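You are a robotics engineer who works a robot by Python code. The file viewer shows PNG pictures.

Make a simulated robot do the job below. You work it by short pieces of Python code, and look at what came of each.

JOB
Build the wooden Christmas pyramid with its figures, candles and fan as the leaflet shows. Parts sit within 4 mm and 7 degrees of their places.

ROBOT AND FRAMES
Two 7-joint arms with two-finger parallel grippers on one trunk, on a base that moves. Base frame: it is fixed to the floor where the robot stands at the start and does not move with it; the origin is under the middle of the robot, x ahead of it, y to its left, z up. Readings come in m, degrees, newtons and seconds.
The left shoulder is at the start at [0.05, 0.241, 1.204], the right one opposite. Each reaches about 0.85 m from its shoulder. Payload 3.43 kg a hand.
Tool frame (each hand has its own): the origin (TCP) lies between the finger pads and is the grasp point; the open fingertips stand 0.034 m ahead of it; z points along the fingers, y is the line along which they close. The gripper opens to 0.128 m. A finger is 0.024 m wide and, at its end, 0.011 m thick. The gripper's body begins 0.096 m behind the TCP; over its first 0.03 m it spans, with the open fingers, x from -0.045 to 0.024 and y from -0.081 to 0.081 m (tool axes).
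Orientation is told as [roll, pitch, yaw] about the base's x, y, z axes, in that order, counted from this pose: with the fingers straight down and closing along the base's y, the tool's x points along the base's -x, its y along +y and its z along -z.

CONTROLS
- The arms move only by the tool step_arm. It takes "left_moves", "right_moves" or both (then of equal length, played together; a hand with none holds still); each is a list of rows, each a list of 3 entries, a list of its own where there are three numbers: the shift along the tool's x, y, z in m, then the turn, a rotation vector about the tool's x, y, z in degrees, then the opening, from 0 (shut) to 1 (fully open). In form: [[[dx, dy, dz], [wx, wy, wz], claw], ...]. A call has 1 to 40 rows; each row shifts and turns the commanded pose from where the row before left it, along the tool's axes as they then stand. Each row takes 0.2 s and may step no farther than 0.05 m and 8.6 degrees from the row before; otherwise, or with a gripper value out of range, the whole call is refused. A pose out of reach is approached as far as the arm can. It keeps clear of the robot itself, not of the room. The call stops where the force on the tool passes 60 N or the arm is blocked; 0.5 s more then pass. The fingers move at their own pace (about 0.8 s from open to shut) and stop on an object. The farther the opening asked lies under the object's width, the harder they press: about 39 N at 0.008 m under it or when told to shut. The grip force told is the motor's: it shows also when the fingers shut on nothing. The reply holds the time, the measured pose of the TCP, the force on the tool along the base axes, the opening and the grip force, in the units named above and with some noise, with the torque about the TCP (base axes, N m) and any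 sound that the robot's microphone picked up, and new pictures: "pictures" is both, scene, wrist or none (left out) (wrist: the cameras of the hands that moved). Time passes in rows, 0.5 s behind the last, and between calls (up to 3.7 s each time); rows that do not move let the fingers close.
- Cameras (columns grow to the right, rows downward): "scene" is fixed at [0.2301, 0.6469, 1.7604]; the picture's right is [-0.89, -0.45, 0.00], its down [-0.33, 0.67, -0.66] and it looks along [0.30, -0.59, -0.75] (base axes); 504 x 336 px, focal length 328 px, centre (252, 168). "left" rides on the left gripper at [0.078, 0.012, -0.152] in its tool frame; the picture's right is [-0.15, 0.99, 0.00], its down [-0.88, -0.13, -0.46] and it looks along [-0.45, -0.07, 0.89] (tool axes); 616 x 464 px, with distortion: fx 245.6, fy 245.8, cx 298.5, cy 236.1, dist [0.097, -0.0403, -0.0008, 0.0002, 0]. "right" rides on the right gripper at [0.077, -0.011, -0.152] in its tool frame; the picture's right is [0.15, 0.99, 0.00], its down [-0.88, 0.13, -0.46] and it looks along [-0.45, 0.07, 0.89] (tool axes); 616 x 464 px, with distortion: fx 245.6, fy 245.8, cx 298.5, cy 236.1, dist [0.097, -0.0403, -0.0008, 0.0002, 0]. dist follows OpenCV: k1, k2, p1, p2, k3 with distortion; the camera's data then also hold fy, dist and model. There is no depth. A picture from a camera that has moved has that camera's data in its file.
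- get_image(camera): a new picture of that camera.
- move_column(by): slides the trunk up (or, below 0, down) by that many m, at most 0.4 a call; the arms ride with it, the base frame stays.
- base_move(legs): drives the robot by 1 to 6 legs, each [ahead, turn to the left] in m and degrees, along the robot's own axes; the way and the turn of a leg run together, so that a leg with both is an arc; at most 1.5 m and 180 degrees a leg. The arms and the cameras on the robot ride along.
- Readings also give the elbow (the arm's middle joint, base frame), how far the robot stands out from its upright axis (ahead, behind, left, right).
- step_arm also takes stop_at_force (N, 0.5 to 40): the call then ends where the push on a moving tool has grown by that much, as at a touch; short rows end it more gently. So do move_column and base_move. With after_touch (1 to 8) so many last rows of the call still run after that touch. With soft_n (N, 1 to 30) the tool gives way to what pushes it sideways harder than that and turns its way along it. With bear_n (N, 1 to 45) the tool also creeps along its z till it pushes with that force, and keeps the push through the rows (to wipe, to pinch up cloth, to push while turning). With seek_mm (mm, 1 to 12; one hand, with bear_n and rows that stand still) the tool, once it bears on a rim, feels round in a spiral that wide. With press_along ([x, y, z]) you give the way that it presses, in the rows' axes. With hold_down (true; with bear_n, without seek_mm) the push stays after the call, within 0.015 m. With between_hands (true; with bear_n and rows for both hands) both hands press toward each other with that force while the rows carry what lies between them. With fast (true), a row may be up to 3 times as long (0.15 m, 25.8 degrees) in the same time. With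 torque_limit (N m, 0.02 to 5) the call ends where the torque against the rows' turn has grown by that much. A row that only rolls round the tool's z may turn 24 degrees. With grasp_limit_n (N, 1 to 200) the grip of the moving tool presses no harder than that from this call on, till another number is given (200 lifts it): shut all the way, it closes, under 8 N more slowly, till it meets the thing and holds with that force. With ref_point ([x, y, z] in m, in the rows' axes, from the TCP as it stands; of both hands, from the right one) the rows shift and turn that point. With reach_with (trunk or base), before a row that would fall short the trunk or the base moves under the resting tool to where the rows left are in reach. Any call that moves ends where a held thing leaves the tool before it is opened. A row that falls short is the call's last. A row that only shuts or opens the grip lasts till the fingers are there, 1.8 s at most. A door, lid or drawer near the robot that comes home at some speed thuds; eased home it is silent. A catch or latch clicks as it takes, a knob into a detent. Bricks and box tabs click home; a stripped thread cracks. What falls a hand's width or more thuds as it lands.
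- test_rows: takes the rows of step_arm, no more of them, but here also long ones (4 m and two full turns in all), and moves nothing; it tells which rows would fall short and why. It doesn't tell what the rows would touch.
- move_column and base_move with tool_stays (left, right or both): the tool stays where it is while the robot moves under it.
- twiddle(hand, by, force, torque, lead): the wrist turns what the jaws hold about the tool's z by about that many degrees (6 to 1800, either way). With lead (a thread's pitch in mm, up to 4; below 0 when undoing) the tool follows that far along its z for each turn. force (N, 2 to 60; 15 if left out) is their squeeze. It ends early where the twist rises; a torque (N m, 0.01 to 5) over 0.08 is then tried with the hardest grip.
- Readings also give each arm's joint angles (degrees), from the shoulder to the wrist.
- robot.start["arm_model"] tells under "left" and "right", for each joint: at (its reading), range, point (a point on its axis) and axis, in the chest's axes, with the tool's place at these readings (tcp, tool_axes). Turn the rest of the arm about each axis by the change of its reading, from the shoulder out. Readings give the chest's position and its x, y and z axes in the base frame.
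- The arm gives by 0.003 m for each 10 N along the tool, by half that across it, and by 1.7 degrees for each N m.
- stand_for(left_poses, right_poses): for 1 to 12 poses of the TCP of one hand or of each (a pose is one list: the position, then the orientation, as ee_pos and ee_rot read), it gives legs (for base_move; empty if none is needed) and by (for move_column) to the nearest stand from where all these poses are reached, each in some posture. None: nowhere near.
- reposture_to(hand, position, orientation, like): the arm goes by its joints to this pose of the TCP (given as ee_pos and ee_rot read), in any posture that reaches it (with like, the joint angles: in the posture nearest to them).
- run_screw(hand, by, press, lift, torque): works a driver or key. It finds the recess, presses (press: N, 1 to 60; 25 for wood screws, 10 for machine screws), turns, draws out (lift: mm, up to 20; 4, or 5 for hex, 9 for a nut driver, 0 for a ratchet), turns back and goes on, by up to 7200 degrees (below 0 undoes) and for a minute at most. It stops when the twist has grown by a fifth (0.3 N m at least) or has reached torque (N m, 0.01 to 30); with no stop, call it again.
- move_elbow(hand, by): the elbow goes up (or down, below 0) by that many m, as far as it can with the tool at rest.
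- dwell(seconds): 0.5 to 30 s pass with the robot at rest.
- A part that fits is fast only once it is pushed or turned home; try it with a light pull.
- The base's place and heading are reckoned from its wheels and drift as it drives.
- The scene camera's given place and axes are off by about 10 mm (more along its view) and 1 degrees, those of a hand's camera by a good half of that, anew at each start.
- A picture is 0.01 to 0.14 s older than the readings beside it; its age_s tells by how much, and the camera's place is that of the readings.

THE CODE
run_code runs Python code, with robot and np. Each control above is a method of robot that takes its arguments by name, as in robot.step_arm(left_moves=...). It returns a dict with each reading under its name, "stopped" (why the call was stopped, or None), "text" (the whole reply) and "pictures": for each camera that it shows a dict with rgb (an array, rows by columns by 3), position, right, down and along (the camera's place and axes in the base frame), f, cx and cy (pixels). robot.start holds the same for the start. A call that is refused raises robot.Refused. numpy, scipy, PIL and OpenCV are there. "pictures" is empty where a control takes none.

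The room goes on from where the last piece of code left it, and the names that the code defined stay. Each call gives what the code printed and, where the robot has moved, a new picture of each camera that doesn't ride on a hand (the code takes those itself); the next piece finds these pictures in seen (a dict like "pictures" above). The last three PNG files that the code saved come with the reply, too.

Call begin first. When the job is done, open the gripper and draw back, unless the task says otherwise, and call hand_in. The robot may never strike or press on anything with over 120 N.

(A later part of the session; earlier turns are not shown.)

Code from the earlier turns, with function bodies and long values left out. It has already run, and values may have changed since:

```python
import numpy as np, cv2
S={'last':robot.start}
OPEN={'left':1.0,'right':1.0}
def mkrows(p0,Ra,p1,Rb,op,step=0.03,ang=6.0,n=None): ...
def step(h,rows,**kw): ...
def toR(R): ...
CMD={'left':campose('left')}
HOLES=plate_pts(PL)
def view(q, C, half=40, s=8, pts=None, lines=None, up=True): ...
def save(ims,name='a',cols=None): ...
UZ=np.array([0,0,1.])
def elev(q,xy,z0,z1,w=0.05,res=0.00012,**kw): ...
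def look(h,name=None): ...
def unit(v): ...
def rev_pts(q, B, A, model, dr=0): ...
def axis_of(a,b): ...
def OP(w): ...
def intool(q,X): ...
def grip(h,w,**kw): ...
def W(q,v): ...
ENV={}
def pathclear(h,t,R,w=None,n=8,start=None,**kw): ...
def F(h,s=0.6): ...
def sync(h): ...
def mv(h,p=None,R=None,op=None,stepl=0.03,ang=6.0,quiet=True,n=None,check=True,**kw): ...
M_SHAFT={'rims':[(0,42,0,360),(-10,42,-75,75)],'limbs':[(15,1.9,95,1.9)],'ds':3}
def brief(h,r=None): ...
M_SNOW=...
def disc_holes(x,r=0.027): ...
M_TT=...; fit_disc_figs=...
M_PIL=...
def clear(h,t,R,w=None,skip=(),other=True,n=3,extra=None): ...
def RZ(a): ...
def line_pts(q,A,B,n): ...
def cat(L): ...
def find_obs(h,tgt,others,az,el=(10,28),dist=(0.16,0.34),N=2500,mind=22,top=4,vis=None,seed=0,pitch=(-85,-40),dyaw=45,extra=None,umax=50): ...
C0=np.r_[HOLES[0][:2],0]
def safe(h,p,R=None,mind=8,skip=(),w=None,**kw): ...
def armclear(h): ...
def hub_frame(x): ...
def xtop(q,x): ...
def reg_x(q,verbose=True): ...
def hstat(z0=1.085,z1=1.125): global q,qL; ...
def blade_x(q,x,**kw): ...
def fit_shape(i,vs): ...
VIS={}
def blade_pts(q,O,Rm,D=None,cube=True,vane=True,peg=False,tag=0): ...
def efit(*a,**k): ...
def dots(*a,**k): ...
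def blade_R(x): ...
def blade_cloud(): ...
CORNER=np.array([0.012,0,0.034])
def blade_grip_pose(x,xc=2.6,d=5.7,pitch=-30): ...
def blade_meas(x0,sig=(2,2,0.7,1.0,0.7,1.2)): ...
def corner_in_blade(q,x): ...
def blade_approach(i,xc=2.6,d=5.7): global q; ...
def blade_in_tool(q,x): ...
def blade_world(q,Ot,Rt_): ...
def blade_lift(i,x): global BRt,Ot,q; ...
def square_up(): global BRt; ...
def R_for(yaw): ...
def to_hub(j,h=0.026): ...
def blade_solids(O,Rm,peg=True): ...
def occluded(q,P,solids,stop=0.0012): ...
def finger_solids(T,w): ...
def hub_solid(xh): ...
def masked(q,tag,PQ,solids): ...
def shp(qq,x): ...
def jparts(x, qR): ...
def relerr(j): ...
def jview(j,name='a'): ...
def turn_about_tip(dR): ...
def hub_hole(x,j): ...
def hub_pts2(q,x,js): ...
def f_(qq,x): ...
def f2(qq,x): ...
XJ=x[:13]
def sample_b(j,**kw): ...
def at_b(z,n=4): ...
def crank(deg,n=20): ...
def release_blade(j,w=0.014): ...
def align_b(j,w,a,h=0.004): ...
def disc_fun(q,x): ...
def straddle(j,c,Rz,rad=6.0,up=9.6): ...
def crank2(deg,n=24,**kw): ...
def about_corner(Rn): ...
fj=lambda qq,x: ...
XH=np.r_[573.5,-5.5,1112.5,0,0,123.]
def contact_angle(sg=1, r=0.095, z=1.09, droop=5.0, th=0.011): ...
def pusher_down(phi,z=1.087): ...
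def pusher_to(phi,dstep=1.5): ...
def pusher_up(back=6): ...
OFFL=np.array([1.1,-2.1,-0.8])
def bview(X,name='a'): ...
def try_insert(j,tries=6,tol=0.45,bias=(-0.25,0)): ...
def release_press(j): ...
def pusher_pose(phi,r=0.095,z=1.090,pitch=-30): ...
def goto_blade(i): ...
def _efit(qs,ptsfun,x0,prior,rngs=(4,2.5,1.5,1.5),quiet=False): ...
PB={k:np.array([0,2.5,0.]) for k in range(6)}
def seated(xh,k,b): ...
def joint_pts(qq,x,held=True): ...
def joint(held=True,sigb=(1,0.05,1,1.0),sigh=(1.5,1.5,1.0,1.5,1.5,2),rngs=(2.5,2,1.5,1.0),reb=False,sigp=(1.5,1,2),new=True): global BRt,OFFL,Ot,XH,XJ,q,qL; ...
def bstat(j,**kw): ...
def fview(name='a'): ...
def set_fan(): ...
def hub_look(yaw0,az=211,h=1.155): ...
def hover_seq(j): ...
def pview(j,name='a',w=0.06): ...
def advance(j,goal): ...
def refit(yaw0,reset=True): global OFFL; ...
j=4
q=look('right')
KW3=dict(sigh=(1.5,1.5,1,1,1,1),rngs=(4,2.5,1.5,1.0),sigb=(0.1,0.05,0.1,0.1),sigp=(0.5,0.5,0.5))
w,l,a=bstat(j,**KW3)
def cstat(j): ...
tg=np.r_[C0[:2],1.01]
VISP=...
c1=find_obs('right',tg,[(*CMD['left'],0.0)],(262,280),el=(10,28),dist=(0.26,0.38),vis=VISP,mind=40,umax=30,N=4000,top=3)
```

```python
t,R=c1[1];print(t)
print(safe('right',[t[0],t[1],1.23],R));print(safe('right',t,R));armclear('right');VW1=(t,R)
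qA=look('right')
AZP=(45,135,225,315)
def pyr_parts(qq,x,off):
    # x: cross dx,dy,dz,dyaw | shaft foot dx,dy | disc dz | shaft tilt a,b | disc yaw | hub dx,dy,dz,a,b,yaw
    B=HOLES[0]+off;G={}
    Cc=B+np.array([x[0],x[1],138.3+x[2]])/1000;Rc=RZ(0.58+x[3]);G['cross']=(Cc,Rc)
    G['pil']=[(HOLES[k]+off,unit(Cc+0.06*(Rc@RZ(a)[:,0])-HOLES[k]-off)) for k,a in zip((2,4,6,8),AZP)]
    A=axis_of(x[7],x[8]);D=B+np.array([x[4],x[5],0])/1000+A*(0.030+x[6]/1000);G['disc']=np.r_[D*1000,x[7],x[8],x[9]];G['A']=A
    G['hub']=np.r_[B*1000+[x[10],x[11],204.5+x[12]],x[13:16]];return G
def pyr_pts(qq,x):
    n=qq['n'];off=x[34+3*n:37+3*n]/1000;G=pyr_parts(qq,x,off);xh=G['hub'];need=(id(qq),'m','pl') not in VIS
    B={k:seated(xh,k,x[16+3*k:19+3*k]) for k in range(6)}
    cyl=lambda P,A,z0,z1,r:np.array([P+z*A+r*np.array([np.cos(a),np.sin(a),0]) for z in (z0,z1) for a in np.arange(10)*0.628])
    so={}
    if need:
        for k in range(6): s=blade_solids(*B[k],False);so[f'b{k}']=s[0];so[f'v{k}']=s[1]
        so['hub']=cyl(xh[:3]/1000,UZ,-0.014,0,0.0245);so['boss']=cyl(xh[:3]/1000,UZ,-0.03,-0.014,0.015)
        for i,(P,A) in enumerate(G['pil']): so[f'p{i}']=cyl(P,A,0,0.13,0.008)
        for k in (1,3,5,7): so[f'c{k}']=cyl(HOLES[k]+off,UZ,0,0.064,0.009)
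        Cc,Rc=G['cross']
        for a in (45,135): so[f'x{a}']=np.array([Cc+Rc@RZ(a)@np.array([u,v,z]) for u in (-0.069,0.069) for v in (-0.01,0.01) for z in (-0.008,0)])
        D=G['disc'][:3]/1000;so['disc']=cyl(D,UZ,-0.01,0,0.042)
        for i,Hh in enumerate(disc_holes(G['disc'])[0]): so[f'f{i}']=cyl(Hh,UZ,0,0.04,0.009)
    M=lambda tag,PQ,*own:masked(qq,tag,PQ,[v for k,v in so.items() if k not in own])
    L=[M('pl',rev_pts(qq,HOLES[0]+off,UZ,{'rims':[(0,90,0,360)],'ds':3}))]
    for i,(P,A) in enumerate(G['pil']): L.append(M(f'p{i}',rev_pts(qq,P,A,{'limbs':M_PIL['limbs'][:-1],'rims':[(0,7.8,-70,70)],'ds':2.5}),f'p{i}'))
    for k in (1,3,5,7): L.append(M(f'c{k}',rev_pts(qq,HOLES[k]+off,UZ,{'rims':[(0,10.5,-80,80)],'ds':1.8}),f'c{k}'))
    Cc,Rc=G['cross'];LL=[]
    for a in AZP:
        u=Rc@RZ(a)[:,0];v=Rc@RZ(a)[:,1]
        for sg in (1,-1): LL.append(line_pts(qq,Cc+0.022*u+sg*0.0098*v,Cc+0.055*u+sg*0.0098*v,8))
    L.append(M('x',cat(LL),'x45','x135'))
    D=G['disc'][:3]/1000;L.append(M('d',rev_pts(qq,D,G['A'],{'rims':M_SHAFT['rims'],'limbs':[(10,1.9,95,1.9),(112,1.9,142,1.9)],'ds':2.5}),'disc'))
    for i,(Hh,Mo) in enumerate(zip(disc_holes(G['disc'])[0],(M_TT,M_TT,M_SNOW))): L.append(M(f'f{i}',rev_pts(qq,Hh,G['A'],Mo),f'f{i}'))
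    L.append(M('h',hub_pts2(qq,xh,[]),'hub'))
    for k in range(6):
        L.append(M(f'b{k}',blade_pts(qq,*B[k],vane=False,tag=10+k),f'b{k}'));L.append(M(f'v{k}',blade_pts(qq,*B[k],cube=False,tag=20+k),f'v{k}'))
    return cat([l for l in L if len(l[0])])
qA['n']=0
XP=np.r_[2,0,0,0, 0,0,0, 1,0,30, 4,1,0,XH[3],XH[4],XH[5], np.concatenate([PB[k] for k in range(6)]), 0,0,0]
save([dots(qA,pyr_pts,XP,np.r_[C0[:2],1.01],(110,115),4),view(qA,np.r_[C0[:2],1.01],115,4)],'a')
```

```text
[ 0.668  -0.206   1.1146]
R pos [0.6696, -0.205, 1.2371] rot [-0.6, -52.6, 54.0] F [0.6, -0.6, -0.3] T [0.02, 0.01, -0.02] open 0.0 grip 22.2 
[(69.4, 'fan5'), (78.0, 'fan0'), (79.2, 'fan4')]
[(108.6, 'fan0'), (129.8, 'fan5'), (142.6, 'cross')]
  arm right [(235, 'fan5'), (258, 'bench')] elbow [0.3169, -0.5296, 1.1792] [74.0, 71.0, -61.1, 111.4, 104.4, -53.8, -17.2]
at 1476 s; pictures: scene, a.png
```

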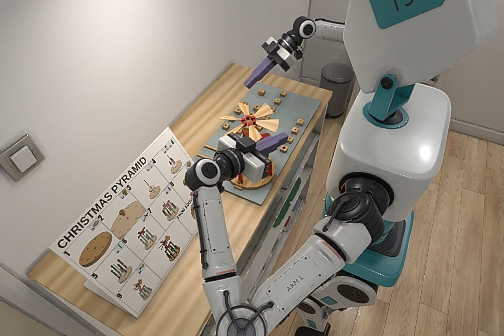

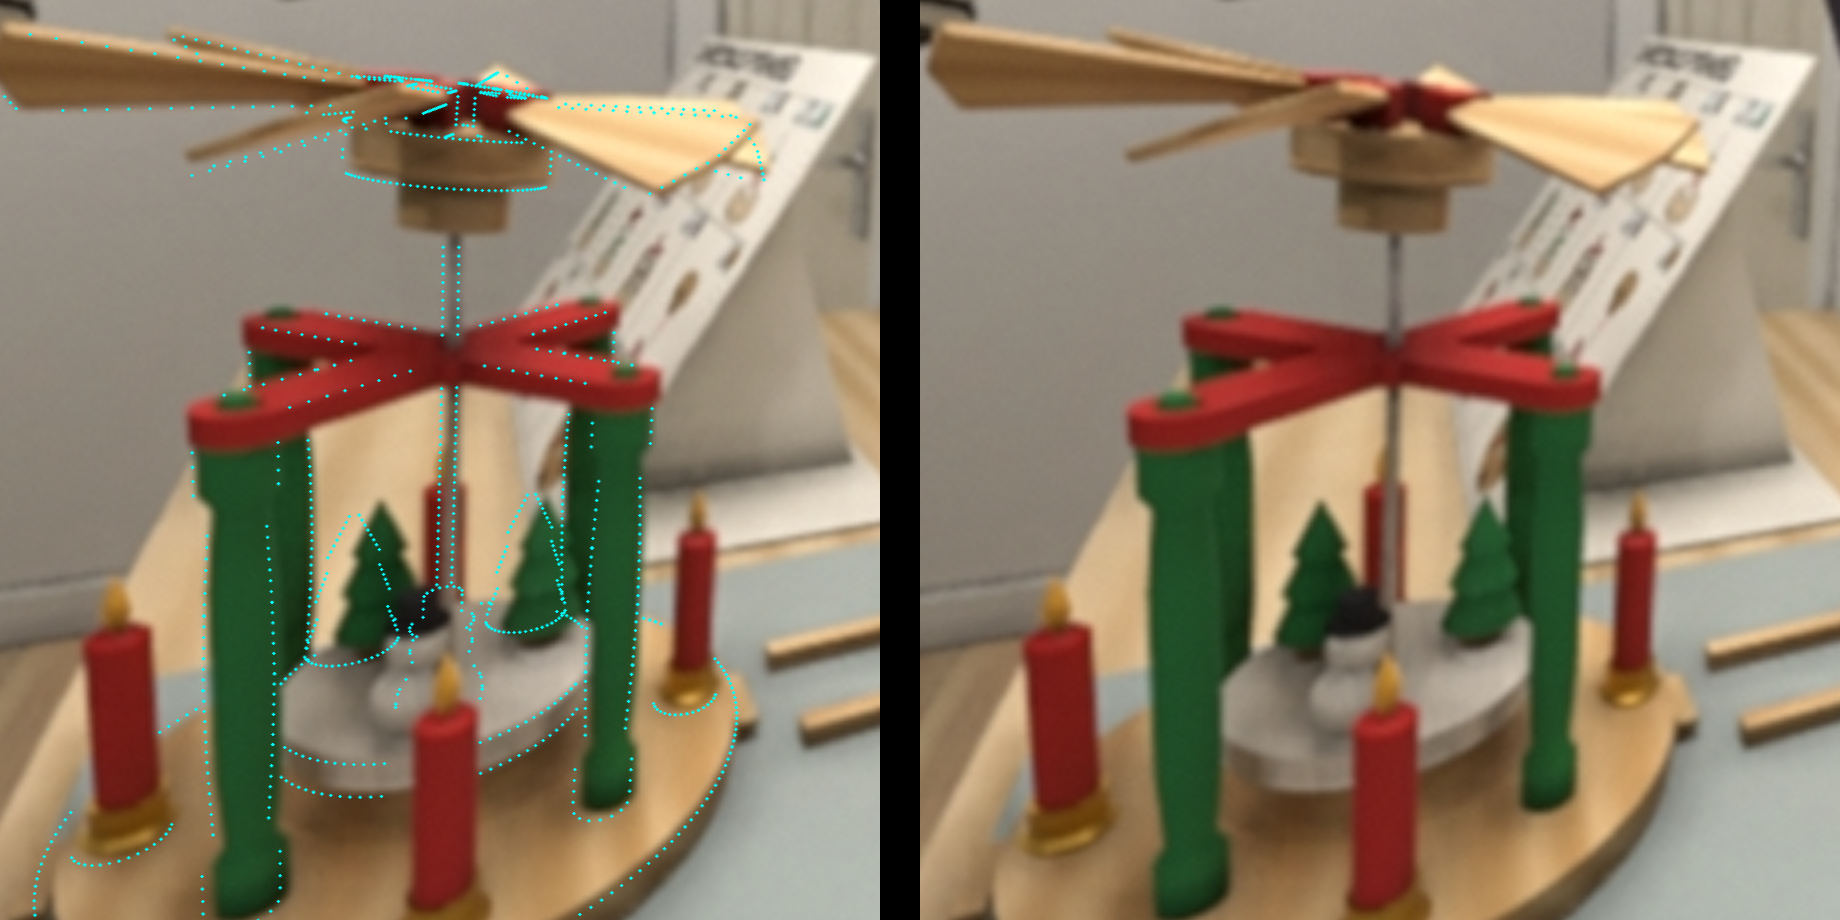

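```python
def pyr_fit(qs,x0,rngs=(6,4,3,2,1.5,1)):
    for n,qq in enumerate(qs): qq['n']=n
    x0=np.r_[x0[:34],np.concatenate([qq.get('off',np.zeros(3)) for qq in qs])]
    sig=np.r_[2,2,0.7,1.5, 1,1,0.7, 1,1,8, 2,2,1,2,2,3, np.tile([1.5,1,2],6), np.tile([3,3,3],len(qs))]
    x=efit(qs,pyr_pts,x0,sig,rngs=rngs)
    for n,qq in enumerate(qs): qq['off']=x[34+3*n:37+3*n]
    print('cross',np.round(x[:4],1),'foot',np.round(x[4:7],1),'shaft tilt',np.round(x[7:9],2),'disc yaw',round(x[9],1),'hub',np.round(x[10:16],1),'\n blades',np.round(x[16:34].reshape(6,3),1).tolist(),'off',np.round(x[34:],1));return x
XP[9]=13;XP=pyr_fit([qA],XP);XP=pyr_fit([qA],XP,(2,1.5,1))
save([dots(qA,pyr_pts,XP,np.r_[C0[:2],1.0],(125,125),4)],'a')
```

```text
fit n=1096/1189 med=0.32px
cross [-0.  -3.4 -0.2  0.5] foot [-0.  -0.8 -0.9] shaft tilt [ 0.62 -0.18] disc yaw 14.1 hub [  3.2  -2.6   0.6   2.1   1.7 312. ] 
 blades [[0.2, 1.9, 0.9], [-0.4, 1.5, -2.5], [1.8, 4.3, -5.6], [1.1, 3.7, 0.5], [-2.8, 1.8, -0.6], [-3.6, 4.0, 1.5]] off [1.9 3.5 0.3]
   fit n=1071/1149 med=0.31px
cross [-0.  -4.2  0.2  0.5] foot [-0.  -0.9 -0.9] shaft tilt [ 0.61 -0.07] disc yaw 14.1 hub [  3.2  -3.1   1.1   2.2   1.5 311.5] 
 blades [[-1.6, 2.4, 0.9], [-0.5, 1.2, -2.3], [2.3, 4.5, -7.0], [-0.3, 3.6, 2.2], [-3.0, 2.1, -0.1], [-4.2, 4.2, 2.4]] off [2.  3.8 0. ]
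at 1476 s; pictures: a.png
```

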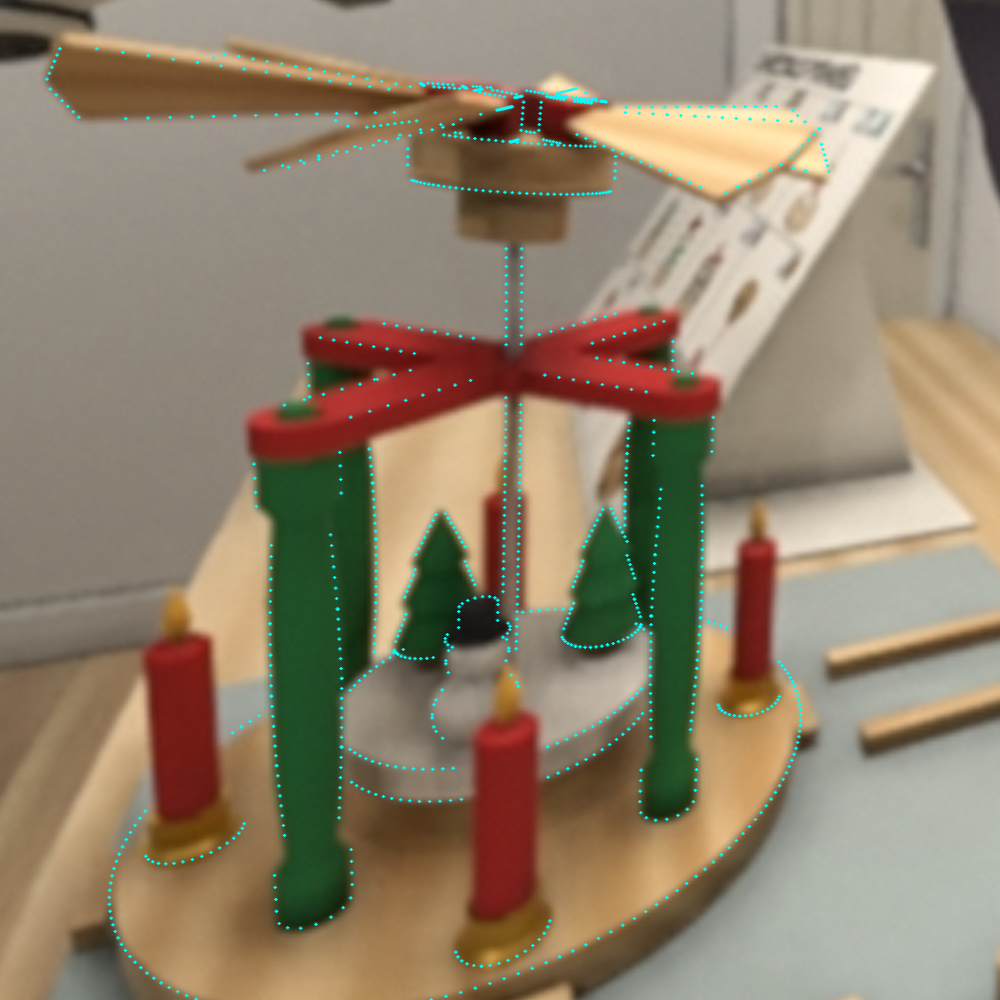

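```python
ROD=np.array([0.5695,-0.0043,1.0655]);GP=np.array([0,0,0.024])
ENV['hub']=np.array([np.r_[XH[:2]/1000,0]+[r*np.cos(a),r*np.sin(a),z] for r,z in ((0.025,1.113),(0.025,1.099),(0.015,1.099),(0.015,1.085),(0.008,1.085)) for a in np.arange(24)*np.pi/12])
for pitch in (-90,-85,-80):
  for yaw in (97,82,67):
    rows=[];pp,RR=CMD['right'];cs=[]
    for back,dy in ((0.12,0),(0,0),(0,-14)):
        R=toR([0,pitch,yaw+dy]);p=ROD-R@GP-back*RZ(yaw)[:,0];rows+=mkrows(pp,RR,p,R,0.1,n=6);pp,RR=p,R
        if back==0: cs.append(clear('right',p,R,0.014,skip=('shaft',),n=4))
    print(pitch,yaw,robot.test_rows(right_moves=rows)['text'][:150],cs)
```

```text
-90 97 every row is in reach [[(4.0, 'cross'), (6.6, 'P8'), (7.5, 'hub'), (19.6, 'P6')], [(4.0, 'cross'), (6.9, 'P6'), (7.5, 'hub'), (17.1, 'P8')]]
-90 82 every row is in reach [[(4.0, 'cross'), (6.1, 'P6'), (7.5, 'hub'), (17.8, 'P8')], [(4.0, 'cross'), (4.5, 'P6'), (7.5, 'hub'), (25.1, 'P8')]]
-90 67 every row is in reach [[(4.0, 'cross'), (4.5, 'P6'), (7.5, 'hub'), (25.5, 'P8')], [(4.0, 'cross'), (4.5, 'P6'), (7.5, 'hub'), (29.4, 'P8')]]
-85 97 every row is in reach [[(6.2, 'cross'), (6.3, 'hub'), (10.6, 'P8'), (20.6, 'P6')], [(6.2, 'cross'), (6.4, 'hub'), (10.9, 'P6'), (18.2, 'P8')]]
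-85 82 every row is in reach [[(6.2, 'cross'), (6.4, 'hub'), (10.4, 'P6'), (18.8, 'P8')], [(6.2, 'cross'), (6.4, 'hub'), (9.0, 'P6'), (23.3, 'fan5')]]
-85 67 every row is in reach [[(6.2, 'cross'), (6.4, 'hub'), (9.1, 'P6'), (23.3, 'fan5')], [(6.2, 'cross'), (6.5, 'hub'), (9.4, 'P6'), (23.3, 'fan5')]]
-80 97 every row is in reach [[(5.0, 'hub'), (5.5, 'cross'), (13.8, 'P8'), (14.5, 'fan0')], [(5.1, 'hub'), (5.5, 'cross'), (15.2, 'P6'), (16.2, 'fan5')]]
-80 82 every row is in reach [[(5.1, 'hub'), (5.4, 'cross'), (14.8, 'P6'), (16.1, 'fan5')], [(5.2, 'hub'), (5.5, 'cross'), (13.4, 'P6'), (15.2, 'fan5')]]
-80 67 every row is in reach [[(5.2, 'hub'), (5.5, 'cross'), (13.4, 'P6'), (15.2, 'fan5')], [(5.3, 'hub'), (5.4, 'cross'), (14.1, 'P6'), (15.3, 'fan5')]]
at 1476 s; pictures: scene
```

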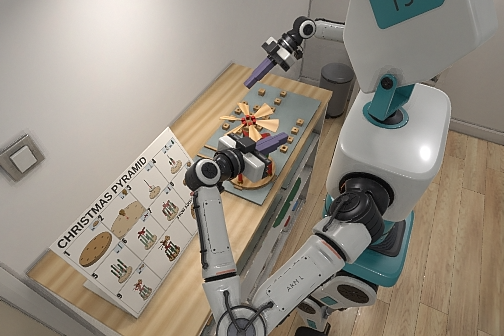

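```python
def rod_pose(yaw,back=0.0,dz=0.0,rod=None):
    R=toR([0,-85,yaw]);return (ROD if rod is None else rod)-R@GP-back*R[:,2]+[0,0,dz],R
p,R=rod_pose(97,0.125);print(safe('right',p+[0.03,-0.02,0.02],R,op=OP(0.016)));print(safe('right',p,R));armclear('right')
p,R=rod_pose(97,0.06);print(safe('right',p,R,mind=6,stepl=0.01,stop_at_force=2))
qB=look('right');qL=look('left');XP=pyr_fit([qA,qB],XP)
save([dots(qB,pyr_pts,XP,np.r_[C0[:2],1.04],(130,125),3.6),view(qL,np.r_[C0[:2],1.075],90,5)],'a')
```

```text
[(52.8, 'fan0'), (55.3, 'fan5'), (89.3, 'cross')]
[(38.2, 'fan0'), (44.8, 'fan5'), (62.3, 'cross')]
  arm right [(130, 'holders'), (135, 'bench')] elbow [0.3333, -0.4899, 1.0741] [40.9, 55.6, -40.4, 91.7, 148.0, -74.1, -82.2]
[(10.5, 'cross'), (15.8, 'P8'), (23.3, 'fan0')]
   fit n=1691/2250 med=0.31px
cross [ 0.2 -3.7  0.1  0.6] foot [-0.  -2.6  0.8] shaft tilt [0.74 0.04] disc yaw 14.4 hub [  3.3  -2.8   0.9   1.8   2.5 310.8] 
 blades [[-1.3, 3.3, 1.9], [-0.7, 1.6, 2.4], [2.7, 6.2, -8.7], [-2.0, 5.1, 1.7], [-4.3, 1.3, 0.5], [-4.8, 6.0, 0.1]] off [ 1.8  3.8 -0.2  1.3  3.4 -0. ]
Traceback (most recent call last):
  File "code201", line 6, in <module>
    save([dots(qB,pyr_pts,XP,np.r_[C0[:2],1.04],(130,125),3.6),view(qL,np.r_[C0[:2],1.075],90,5)],'a')
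          ~~~~^^^^^^^^^^^^^^^^^^^^^^^^^^^^^^^^^^^^^^^^^^^^^^^^
  File "code120", line 27, in dots
    def dots(*a,**k): VIS.clear();return _dots(*a,**k)
                                         ~~~~~^^^^^^^^
  File "code27", line 58, in dots
    im,_=view(q,C,half,s,lines=lines,pts=extra);P=fun(q,x)[0];P=P[~finger_mask(q,P)]
         ~~~~^^^^^^^^^^^^^^^^^^^^^^^^^^^^^^^^^^
  File "code23", line 30, in view
    im=cv2.warpAffine(q['rgb'],M,(2*hw*s,2*hh*s),flags=cv2.INTER_CUBIC|cv2.WARP_INVERSE_MAP)
cv2.error: OpenCV(4.12.0) :-1: error: (-5:Bad argument) in function 'warpAffine'
> Overload resolution failed:
>  - Can't parse 'dsize'. Sequence item with index 0 has a wrong type
>  - Can't parse 'dsize'. Sequence item with index 0 has a wrong type
at 1483 s; pictures: scene
```

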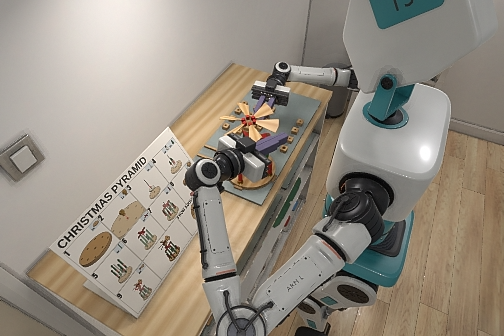

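```python
save([dots(qB,pyr_pts,XP,np.r_[C0[:2],1.02],(160,150),3),view(qL,np.r_[C0[:2],1.075],90,5)],'a');print(qB['position'],W(qB,GP))
```

```text
[ 0.6137 -0.2502  1.0069] [ 0.576  -0.0645  1.0694]
at 1483 s; pictures: a.png
```

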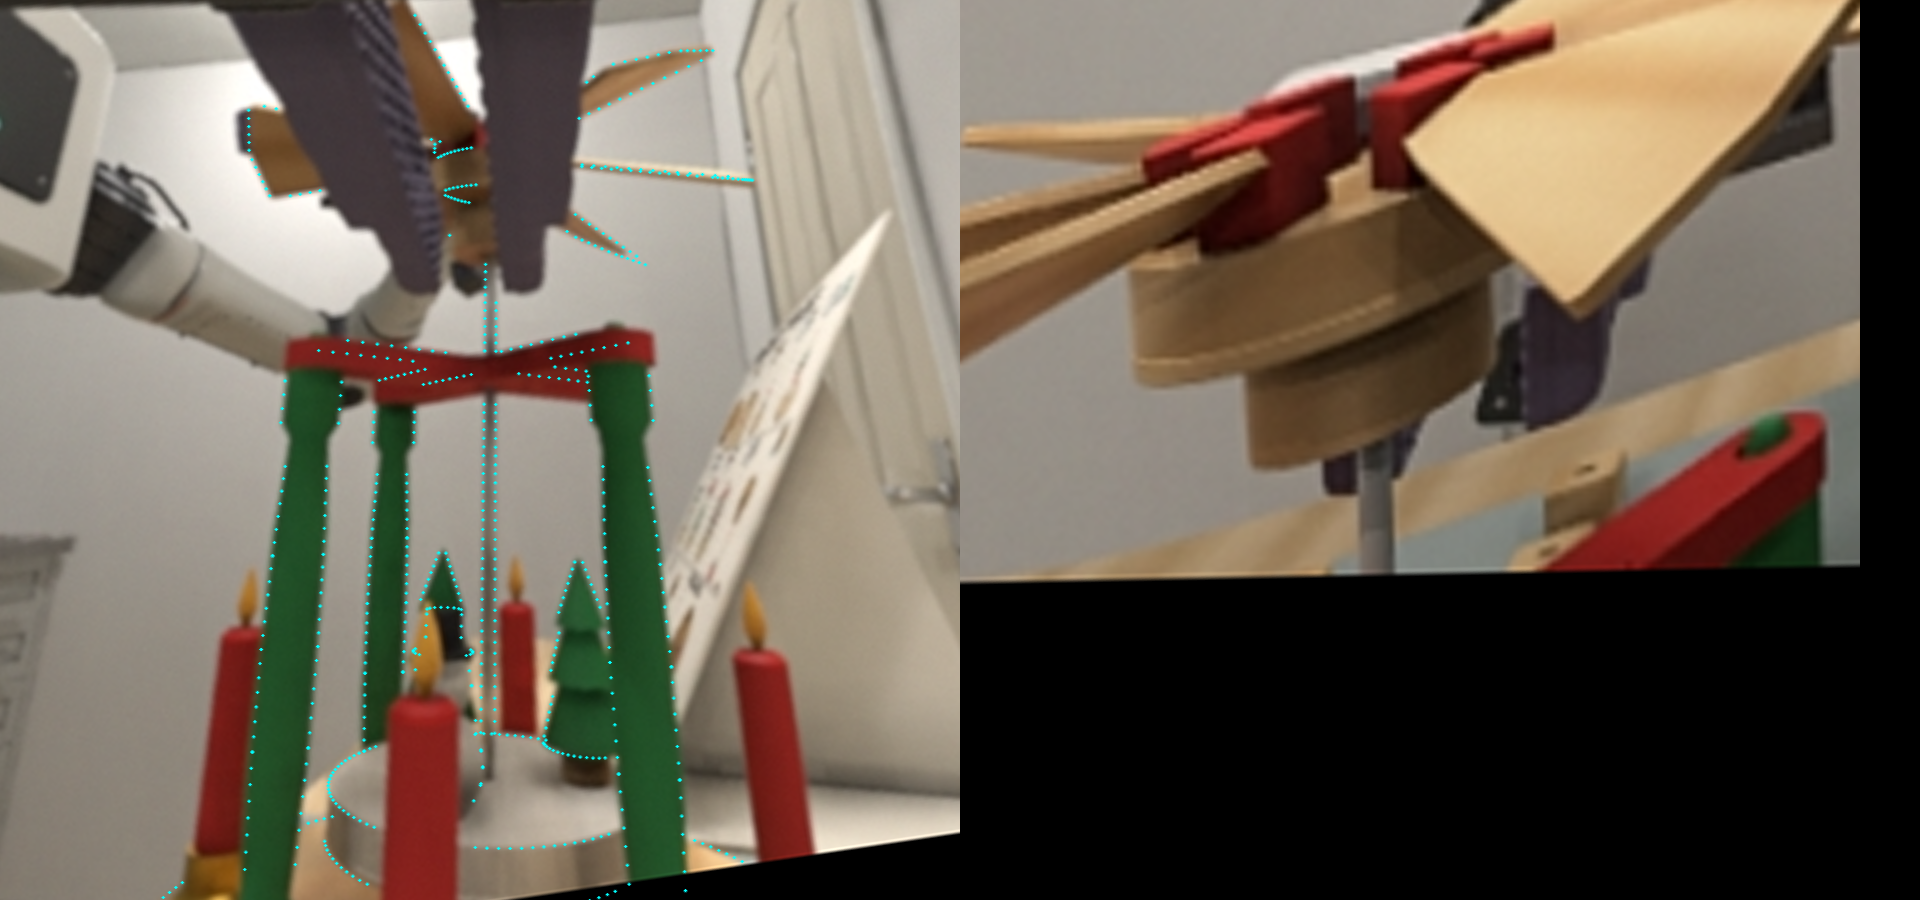

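```python
def rod_fit(qq,x0):
    f=lambda qq,x:rev_pts(qq,np.array([x[0]/1000,x0[1],1.0]),axis_of(x[1],0),{'limbs':[(-25,1.9,33,1.9),(52,1.9,78,1.9)],'ds':1.5})
    x=efit([qq],f,[x0[0]*1000-0.7,0.6],[3,1],rngs=(3,2,1),quiet=True);return np.array([x[0]/1000+0.0655*np.radians(x[1]),x0[1],1.0655]),x[1]
ROD=np.array([0.5712,-0.0034,1.0655]);print(rod_fit(qB,ROD))
p,R=rod_pose(97,0.03);print(safe('right',p,R,mind=5,stepl=0.005,stop_at_force=2,skip=('shaft',)))
q=look('right');qL=look('left');ROD,tl=rod_fit(q,ROD);print(ROD,tl,intool(q,ROD)*1000)
save([elev(q,ROD,1.03,1.12,0.08,0.00012),elev(qL,ROD+OFFL/1000,1.03,1.12,0.08,0.00012)],'a')
```

```text
(array([ 0.5712, -0.0034,  1.0655]), np.float64(0.7881126887017597))
[(7.9, 'hub'), (8.2, 'cross'), (9.2, 'P8')]
[ 0.5711 -0.0034  1.0655] 0.6598062514720866 [-1.2238 -1.7692 54.367 ]
at 1486 s; pictures: scene, a.png
```

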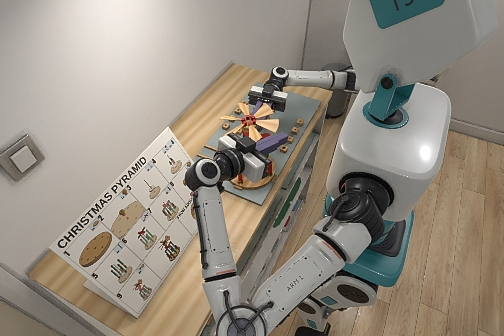

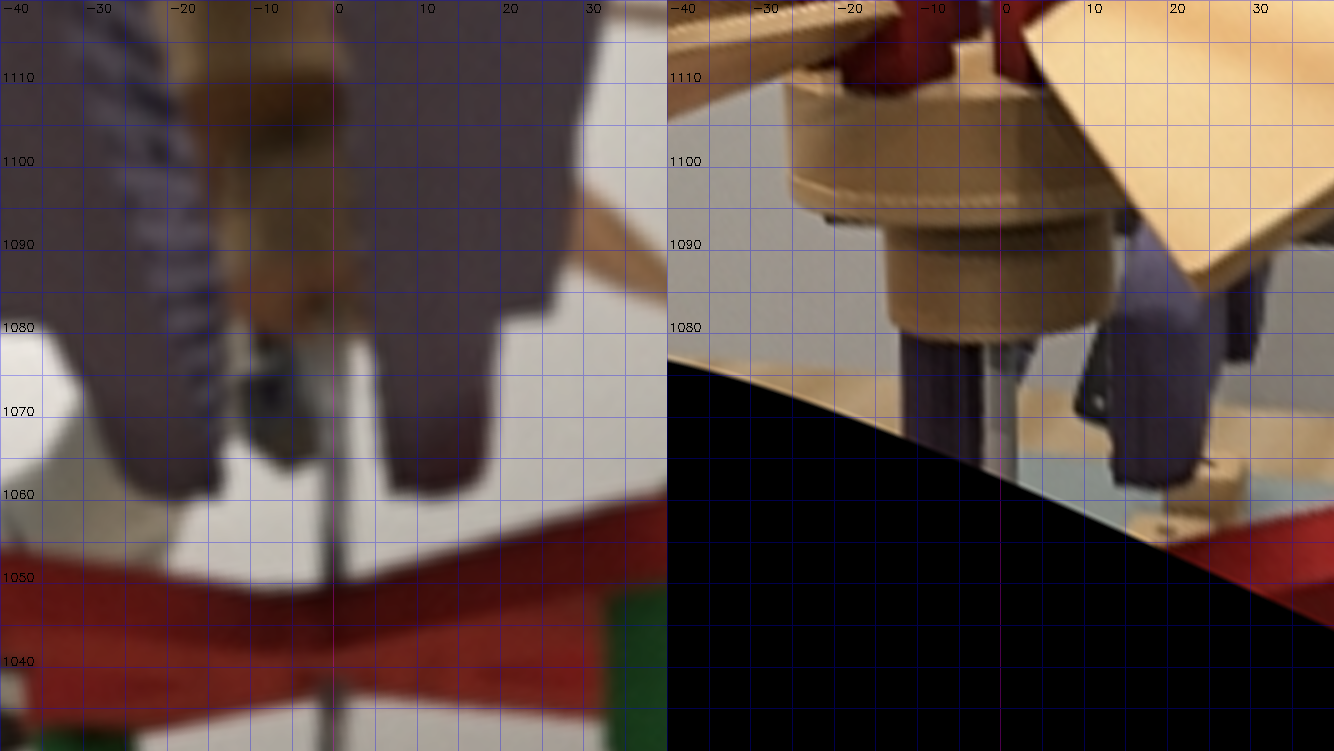

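```python
ROD[2]=1.0645
for back in (0.012,0.0):
    e=q['T'][1]@(intool(q,ROD)-GP-[0,0,back])
    r=mv('right',CMD['right'][0]+e,stepl=0.003,stop_at_force=1.8)
    if r['stopped']: break
    q=look('right');R_,tl=rod_fit(q,ROD);ROD[0]=R_[0];print(ROD,tl,intool(q,ROD)*1000,F('right'))
qL=look('left')
save([elev(q,ROD,1.03,1.12,0.08,0.00012),elev(qL,ROD+OFFL/1000,1.03,1.12,0.08,0.00012)],'a')
```

```text
[ 0.5706 -0.0034  1.0645] 0.7242496889724208 [ 0.0225 -0.2635 36.8193] [ 1.2 -0.2  0.1]
[ 0.5709 -0.0034  1.0645] 0.6837839238559063 [-0.2521  1.5433 23.5571] [ 0.2 -0.6  0.5]
at 1492 s; pictures: scene, a.png
```

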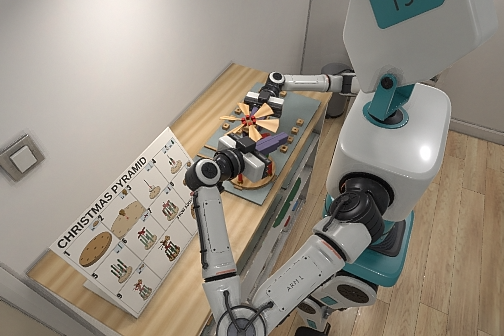

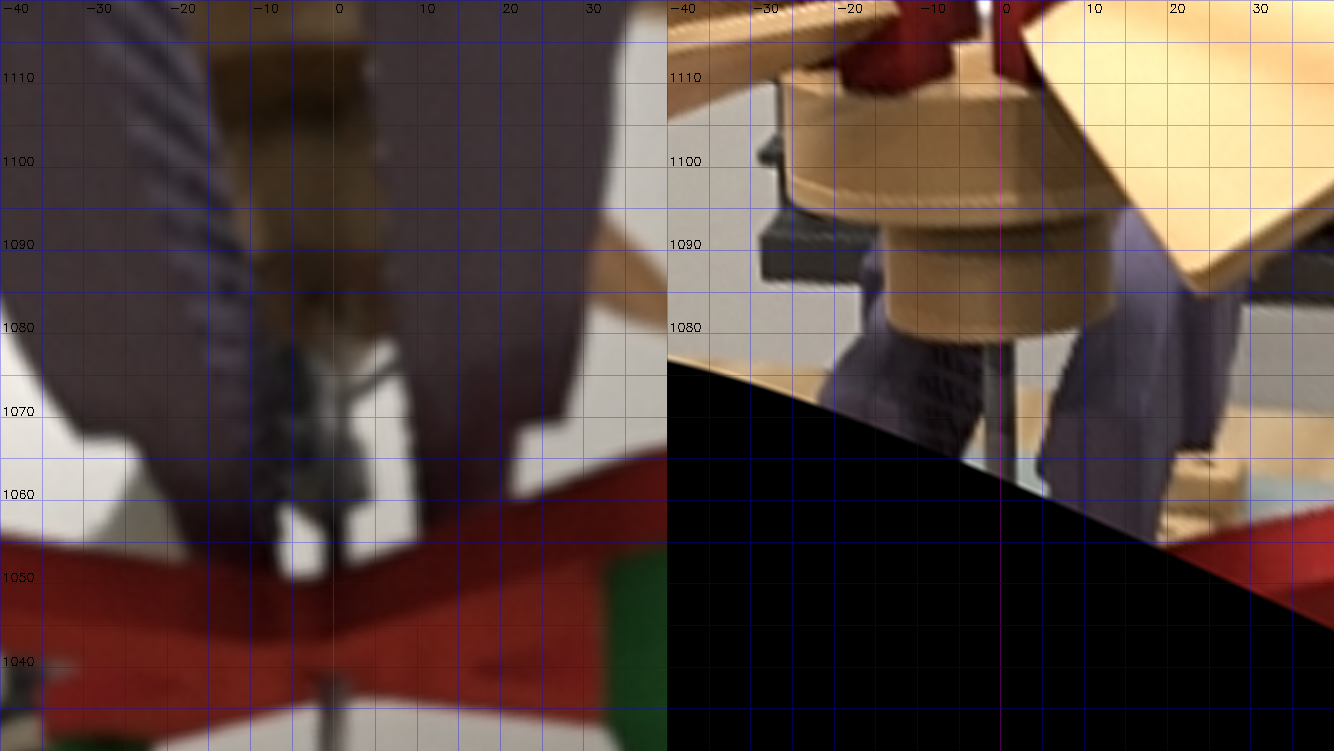

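```python
for k in range(3):
    e=intool(q,ROD)[1]*1000+1.5
    if abs(e)<0.5: break
    r=mv('right',CMD['right'][0]+q['T'][1][:,1]*e/1000,stepl=0.001,stop_at_force=1.8)
    q=look('right');R_,tl=rod_fit(q,ROD);ROD[0]=R_[0];print(ROD,tl,intool(q,ROD)*1000,F('right'))
grip('right',0.008);grip('right',0.0028,grasp_limit_n=8)
q=look('right');qL=look('left');R_,tl=rod_fit(q,ROD);print(R_,tl,intool(q,R_)*1000,F('right'))
save([elev(q,ROD,1.03,1.12,0.08,0.00012),elev(qL,ROD+OFFL/1000,1.03,1.12,0.08,0.00012)],'a')
```

```text
[ 0.5709 -0.0034  1.0645] 0.8137253258132763 [-0.0674 -1.719  23.8728] [ 0.1 -0.3 -0.7]
R pos [0.5726, -0.0277, 1.0666] rot [0.7, -85.1, 96.3] F [0.1, 0.1, 1.4] T [0.0, 0.0, 0.04] open 0.013 grip 0.0 
R pos [0.5726, -0.0277, 1.0666] rot [0.7, -85.1, 96.3] F [0.1, -0.4, 0.4] T [0.01, 0.02, 0.0] open 0.0042 grip 0.1 
[ 0.5691 -0.0034  1.0655] 0.20331003441377293 [-0.9702  0.0271 23.9232] [-0.7  0.9 -0.6]
at 1498 s; pictures: scene, a.png
```

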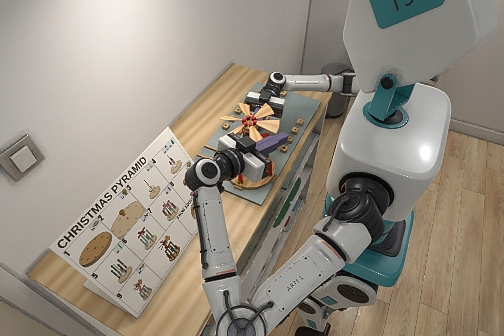

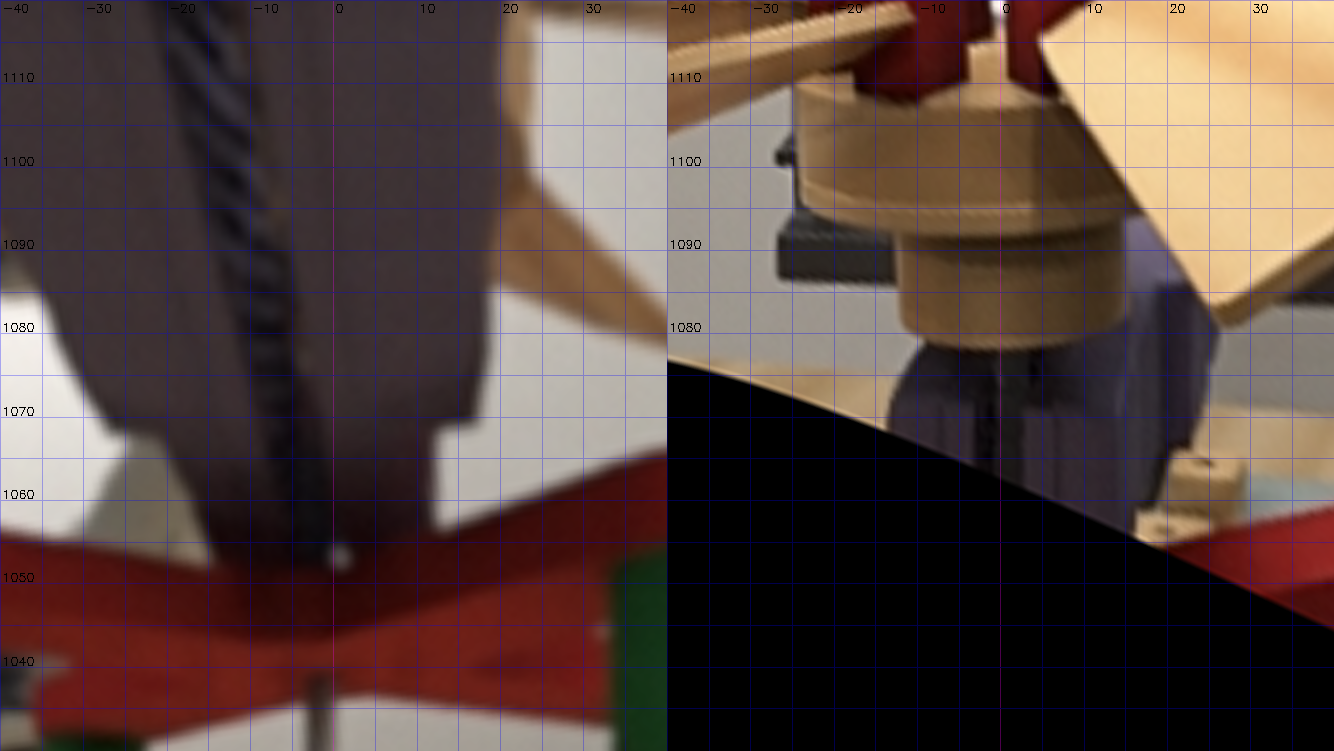

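```python
r=robot.dwell(seconds=1.5);S['last']=r;brief('right',r)
```

```text
R pos [0.5726, -0.0277, 1.0666] rot [0.7, -85.1, 96.3] F [-0.7, -1.4, 1.0] T [0.01, -0.02, -0.02] open 0.0042 grip 0.1
at 1500 s; pictures: scene
```

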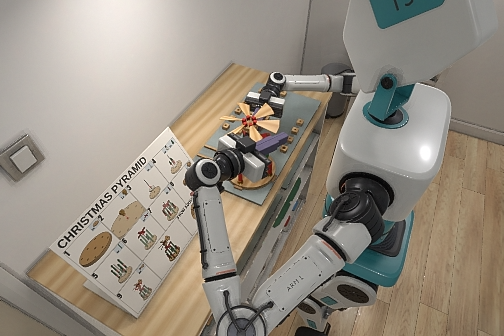

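```python
grip('right',0.0,grasp_limit_n=8);print(F('right'))
def turn_rod(deg,n=10):
    p,R=CMD['right'];ax=p+R@GP;rows=[];pp,RR=p,R
    for s in np.arange(1,n+1)/n:
        s=3*s*s-2*s**3;D=RZ(deg*s);p1,R1=ax+D@(p-ax),D@R;rows+=mkrows(pp,RR,p1,R1,OPEN['right'],n=1);pp,RR=p1,R1
    r=step('right',rows,stop_at_force=3);brief('right');CMD['right']=(pp,RR)
    if r['stopped']: sync('right')
    return r
if S['last']['right_finger_force']>3 and np.linalg.norm(F('right'))<3:
    r=turn_rod(-13.7)
q=look('right');qL=look('left')
xd,fun=fit_disc_figs([q],np.r_[569.2,-3.4,938.5,0,0,1.0],sig=(2,2,1.5,1,1,8));print(xd)
save([dots(q,fun,xd,np.r_[C0[:2],1.0],(160,150),3),elev(qL,ROD+OFFL/1000,1.03,1.14,0.1,0.00013)],'a')
```

```text
R pos [0.5726, -0.0277, 1.0664] rot [0.8, -85.2, 96.2] F [0.5, 0.3, 0.3] T [0.04, -0.01, 0.01] open 0.0029 grip 9.8 
[-0.7  0.8 -0.8]
R pos [0.5652, -0.0278, 1.0662] rot [1.4, -84.9, 82.2] F [0.2, -0.2, 0.6] T [0.02, 0.01, -0.03] open 0.0029 grip 9.7 
   fit n=235/345 med=0.38px
[568.0269  -1.2411 937.9843   0.1507  -0.2483   3.0093]
at 1506 s; pictures: scene, a.png
```

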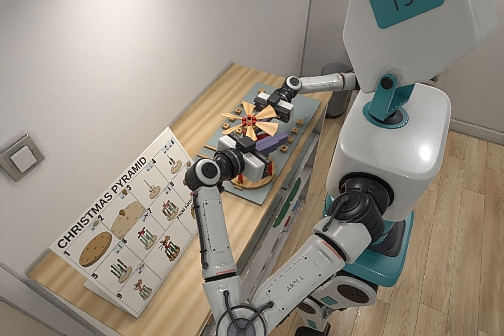

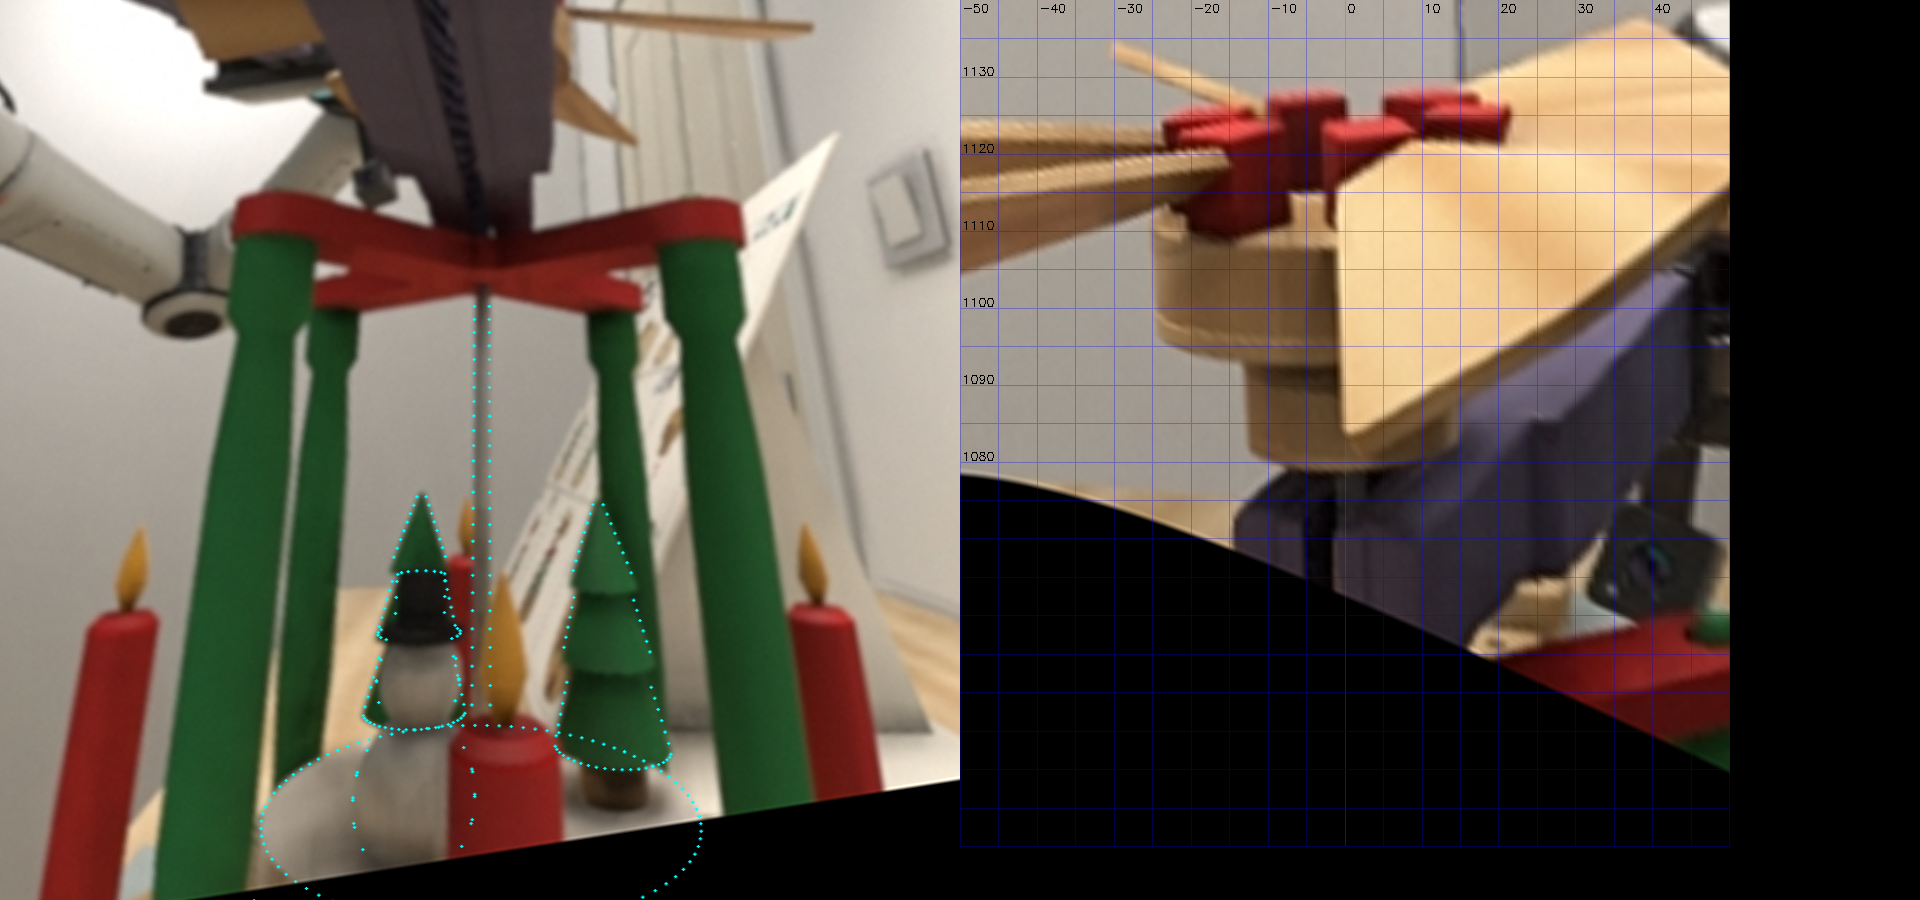

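```python
r=turn_rod(-2.5,4);q=look('right')
xd,fun=fit_disc_figs([q],np.r_[xd[:5],0.5],sig=(2,2,1.5,1,1,8));print(xd)
XH[:]=[569.5,-4.0,1113,1,0,297.5];set_fan();AX=np.array([0.5685,-0.0043])
def lpose(phi,r=0.095,z=1.112,pitch=-30):
    R=toR([0,pitch,phi-180]);cw=np.r_[AX+r*np.array([np.cos(np.radians(phi)),np.sin(np.radians(phi))]),z];return cw-R@CORNER,R
print(contact_angle(-1,z=1.112,droop=2.5),contact_angle(-1,z=1.112,droop=6),contact_angle(-1,z=1.108,droop=0))
rows=[];pp,RR=CMD['left']
for ph,r_,z in [(130,0.03,1.19),(146,0.095,1.17),(146,0.095,1.11),(128,0.095,1.11),(108,0.095,1.11)]:
    p1,R1=lpose(ph,r_,z);rows+=mkrows(pp,RR,p1,R1,0.0,n=5);print(ph,pathclear('left',p1,R1,0.0,start=(pp,RR)));pp,RR=p1,R1
print(robot.test_rows(left_moves=rows)['text'])
```

```text
R pos [0.5661, -0.0278, 1.0661] rot [1.1, -84.9, 79.8] F [-0.3, -0.1, 0.2] T [-0.04, -0.02, -0.02] open 0.0035 grip 10.5 
   fit n=227/345 med=0.34px
[569.806   -1.3599 936.8698  -0.1422  -0.4324   0.9023]
(np.float64(-21.399999999999665), array([-12. ,  10.9,  32. ])) (np.float64(-21.09999999999966), array([-8.5, 11. , 33.9])) (np.float64(-21.09999999999966), array([-11.7,  11. ,  23.7]))
130 [(55.4, 'fan3'), (65.7, 'fan4'), (68.1, 'fan2')]
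146 [(45.4, 'fan3'), (62.4, 'fan4'), (69.0, 'fan2')]
146 [(13.6, 'fan3'), (15.6, 'fan4'), (52.7, 'hub')]
128 [(0.0, 'fan3'), (17.7, 'fan4'), (50.8, 'hub')]
108 [(0.0, 'fan3'), (37.3, 'fan4'), (40.5, 'fan2')]
every row is in reach
at 1507 s; pictures: scene
```

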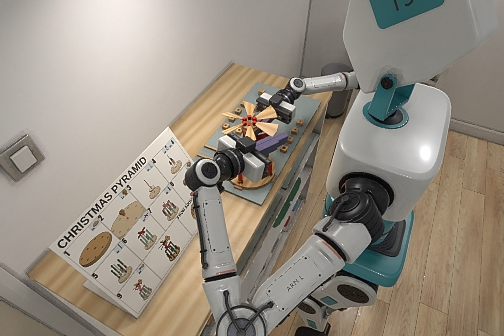

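```python
grip('right',0.014)
p,R=CMD['right'];r=mv('right',p-0.04*R[:,2],stepl=0.005,stop_at_force=2)
if not r['stopped']:
    print(safe('right',p-0.13*R[:,2],mind=5))
    qB=look('right');XP[9]=1;XP[15]=297.5;XP[7]=0.3;XP[10]=1.5;XP[16:34]=np.tile([0,2.5,0],6);XP[[1,5,11]]=0;XP=pyr_fit([qB],XP)
    p1,R1=lpose(130,0.03,1.19);print(safe('left',p1,R1,op=OP(0.03)));armclear('left');qL=look('left');XP=pyr_fit([qB,qL],XP)
    save([dots(qB,pyr_pts,XP,np.r_[C0[:2],1.03],(120,110),4),dots(qL,pyr_pts,XP,np.r_[C0[:2],1.09],(120,110),4)],'a')
```

```text
R pos [0.566, -0.0278, 1.066] rot [1.0, -84.9, 79.8] F [0.5, 0.7, 0.2] T [-0.01, -0.04, -0.03] open 0.0144 grip 0.0 
[(10.7, 'cross'), (16.5, 'P6'), (22.0, 'hub')]
   fit n=676/1117 med=0.22px
cross [-0.4 -1.6  1.7  0.8] foot [ 0.1  1.6 -0.3] shaft tilt [0.2  0.04] disc yaw 0.7 hub [  1.8  -0.7   0.4   2.9   2.2 298. ] 
 blades [[-0.4, 2.4, 0.6], [-4.6, 3.3, 1.8], [-0.7, 2.8, -1.4], [-0.3, 2.0, 0.6], [0.5, 2.2, 0.9], [0.6, 2.8, -1.3]] off [0.2 2.7 0.2]
[(50.5, 'fan3'), (65.0, 'fan4'), (67.2, 'fan2')]
  arm left [(238, 'fan3'), (264, 'fan2')] elbow [0.4451, 0.3903, 1.3068] [112.0, 31.7, -69.1, 111.2, 102.9, -87.2, 36.1]
   fit n=1624/2181 med=0.24px
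cross [ 0.1 -0.1 -0.2  0.5] foot [ 0.  -0.3  0.2] shaft tilt [0.19 0.16] disc yaw 0.8 hub [  2.    2.4   1.2   3.    1.8 297.6] 
 blades [[0.1, 2.3, -0.4], [-1.2, 1.8, -2.2], [0.9, 2.7, -2.2], [1.2, 1.7, -0.3], [0.6, 2.0, 0.9], [0.5, 1.7, -0.7]] off [ 0.1  2.7  0.1  0.5  1.2 -0. ]
at 1516 s; pictures: scene, a.png
```

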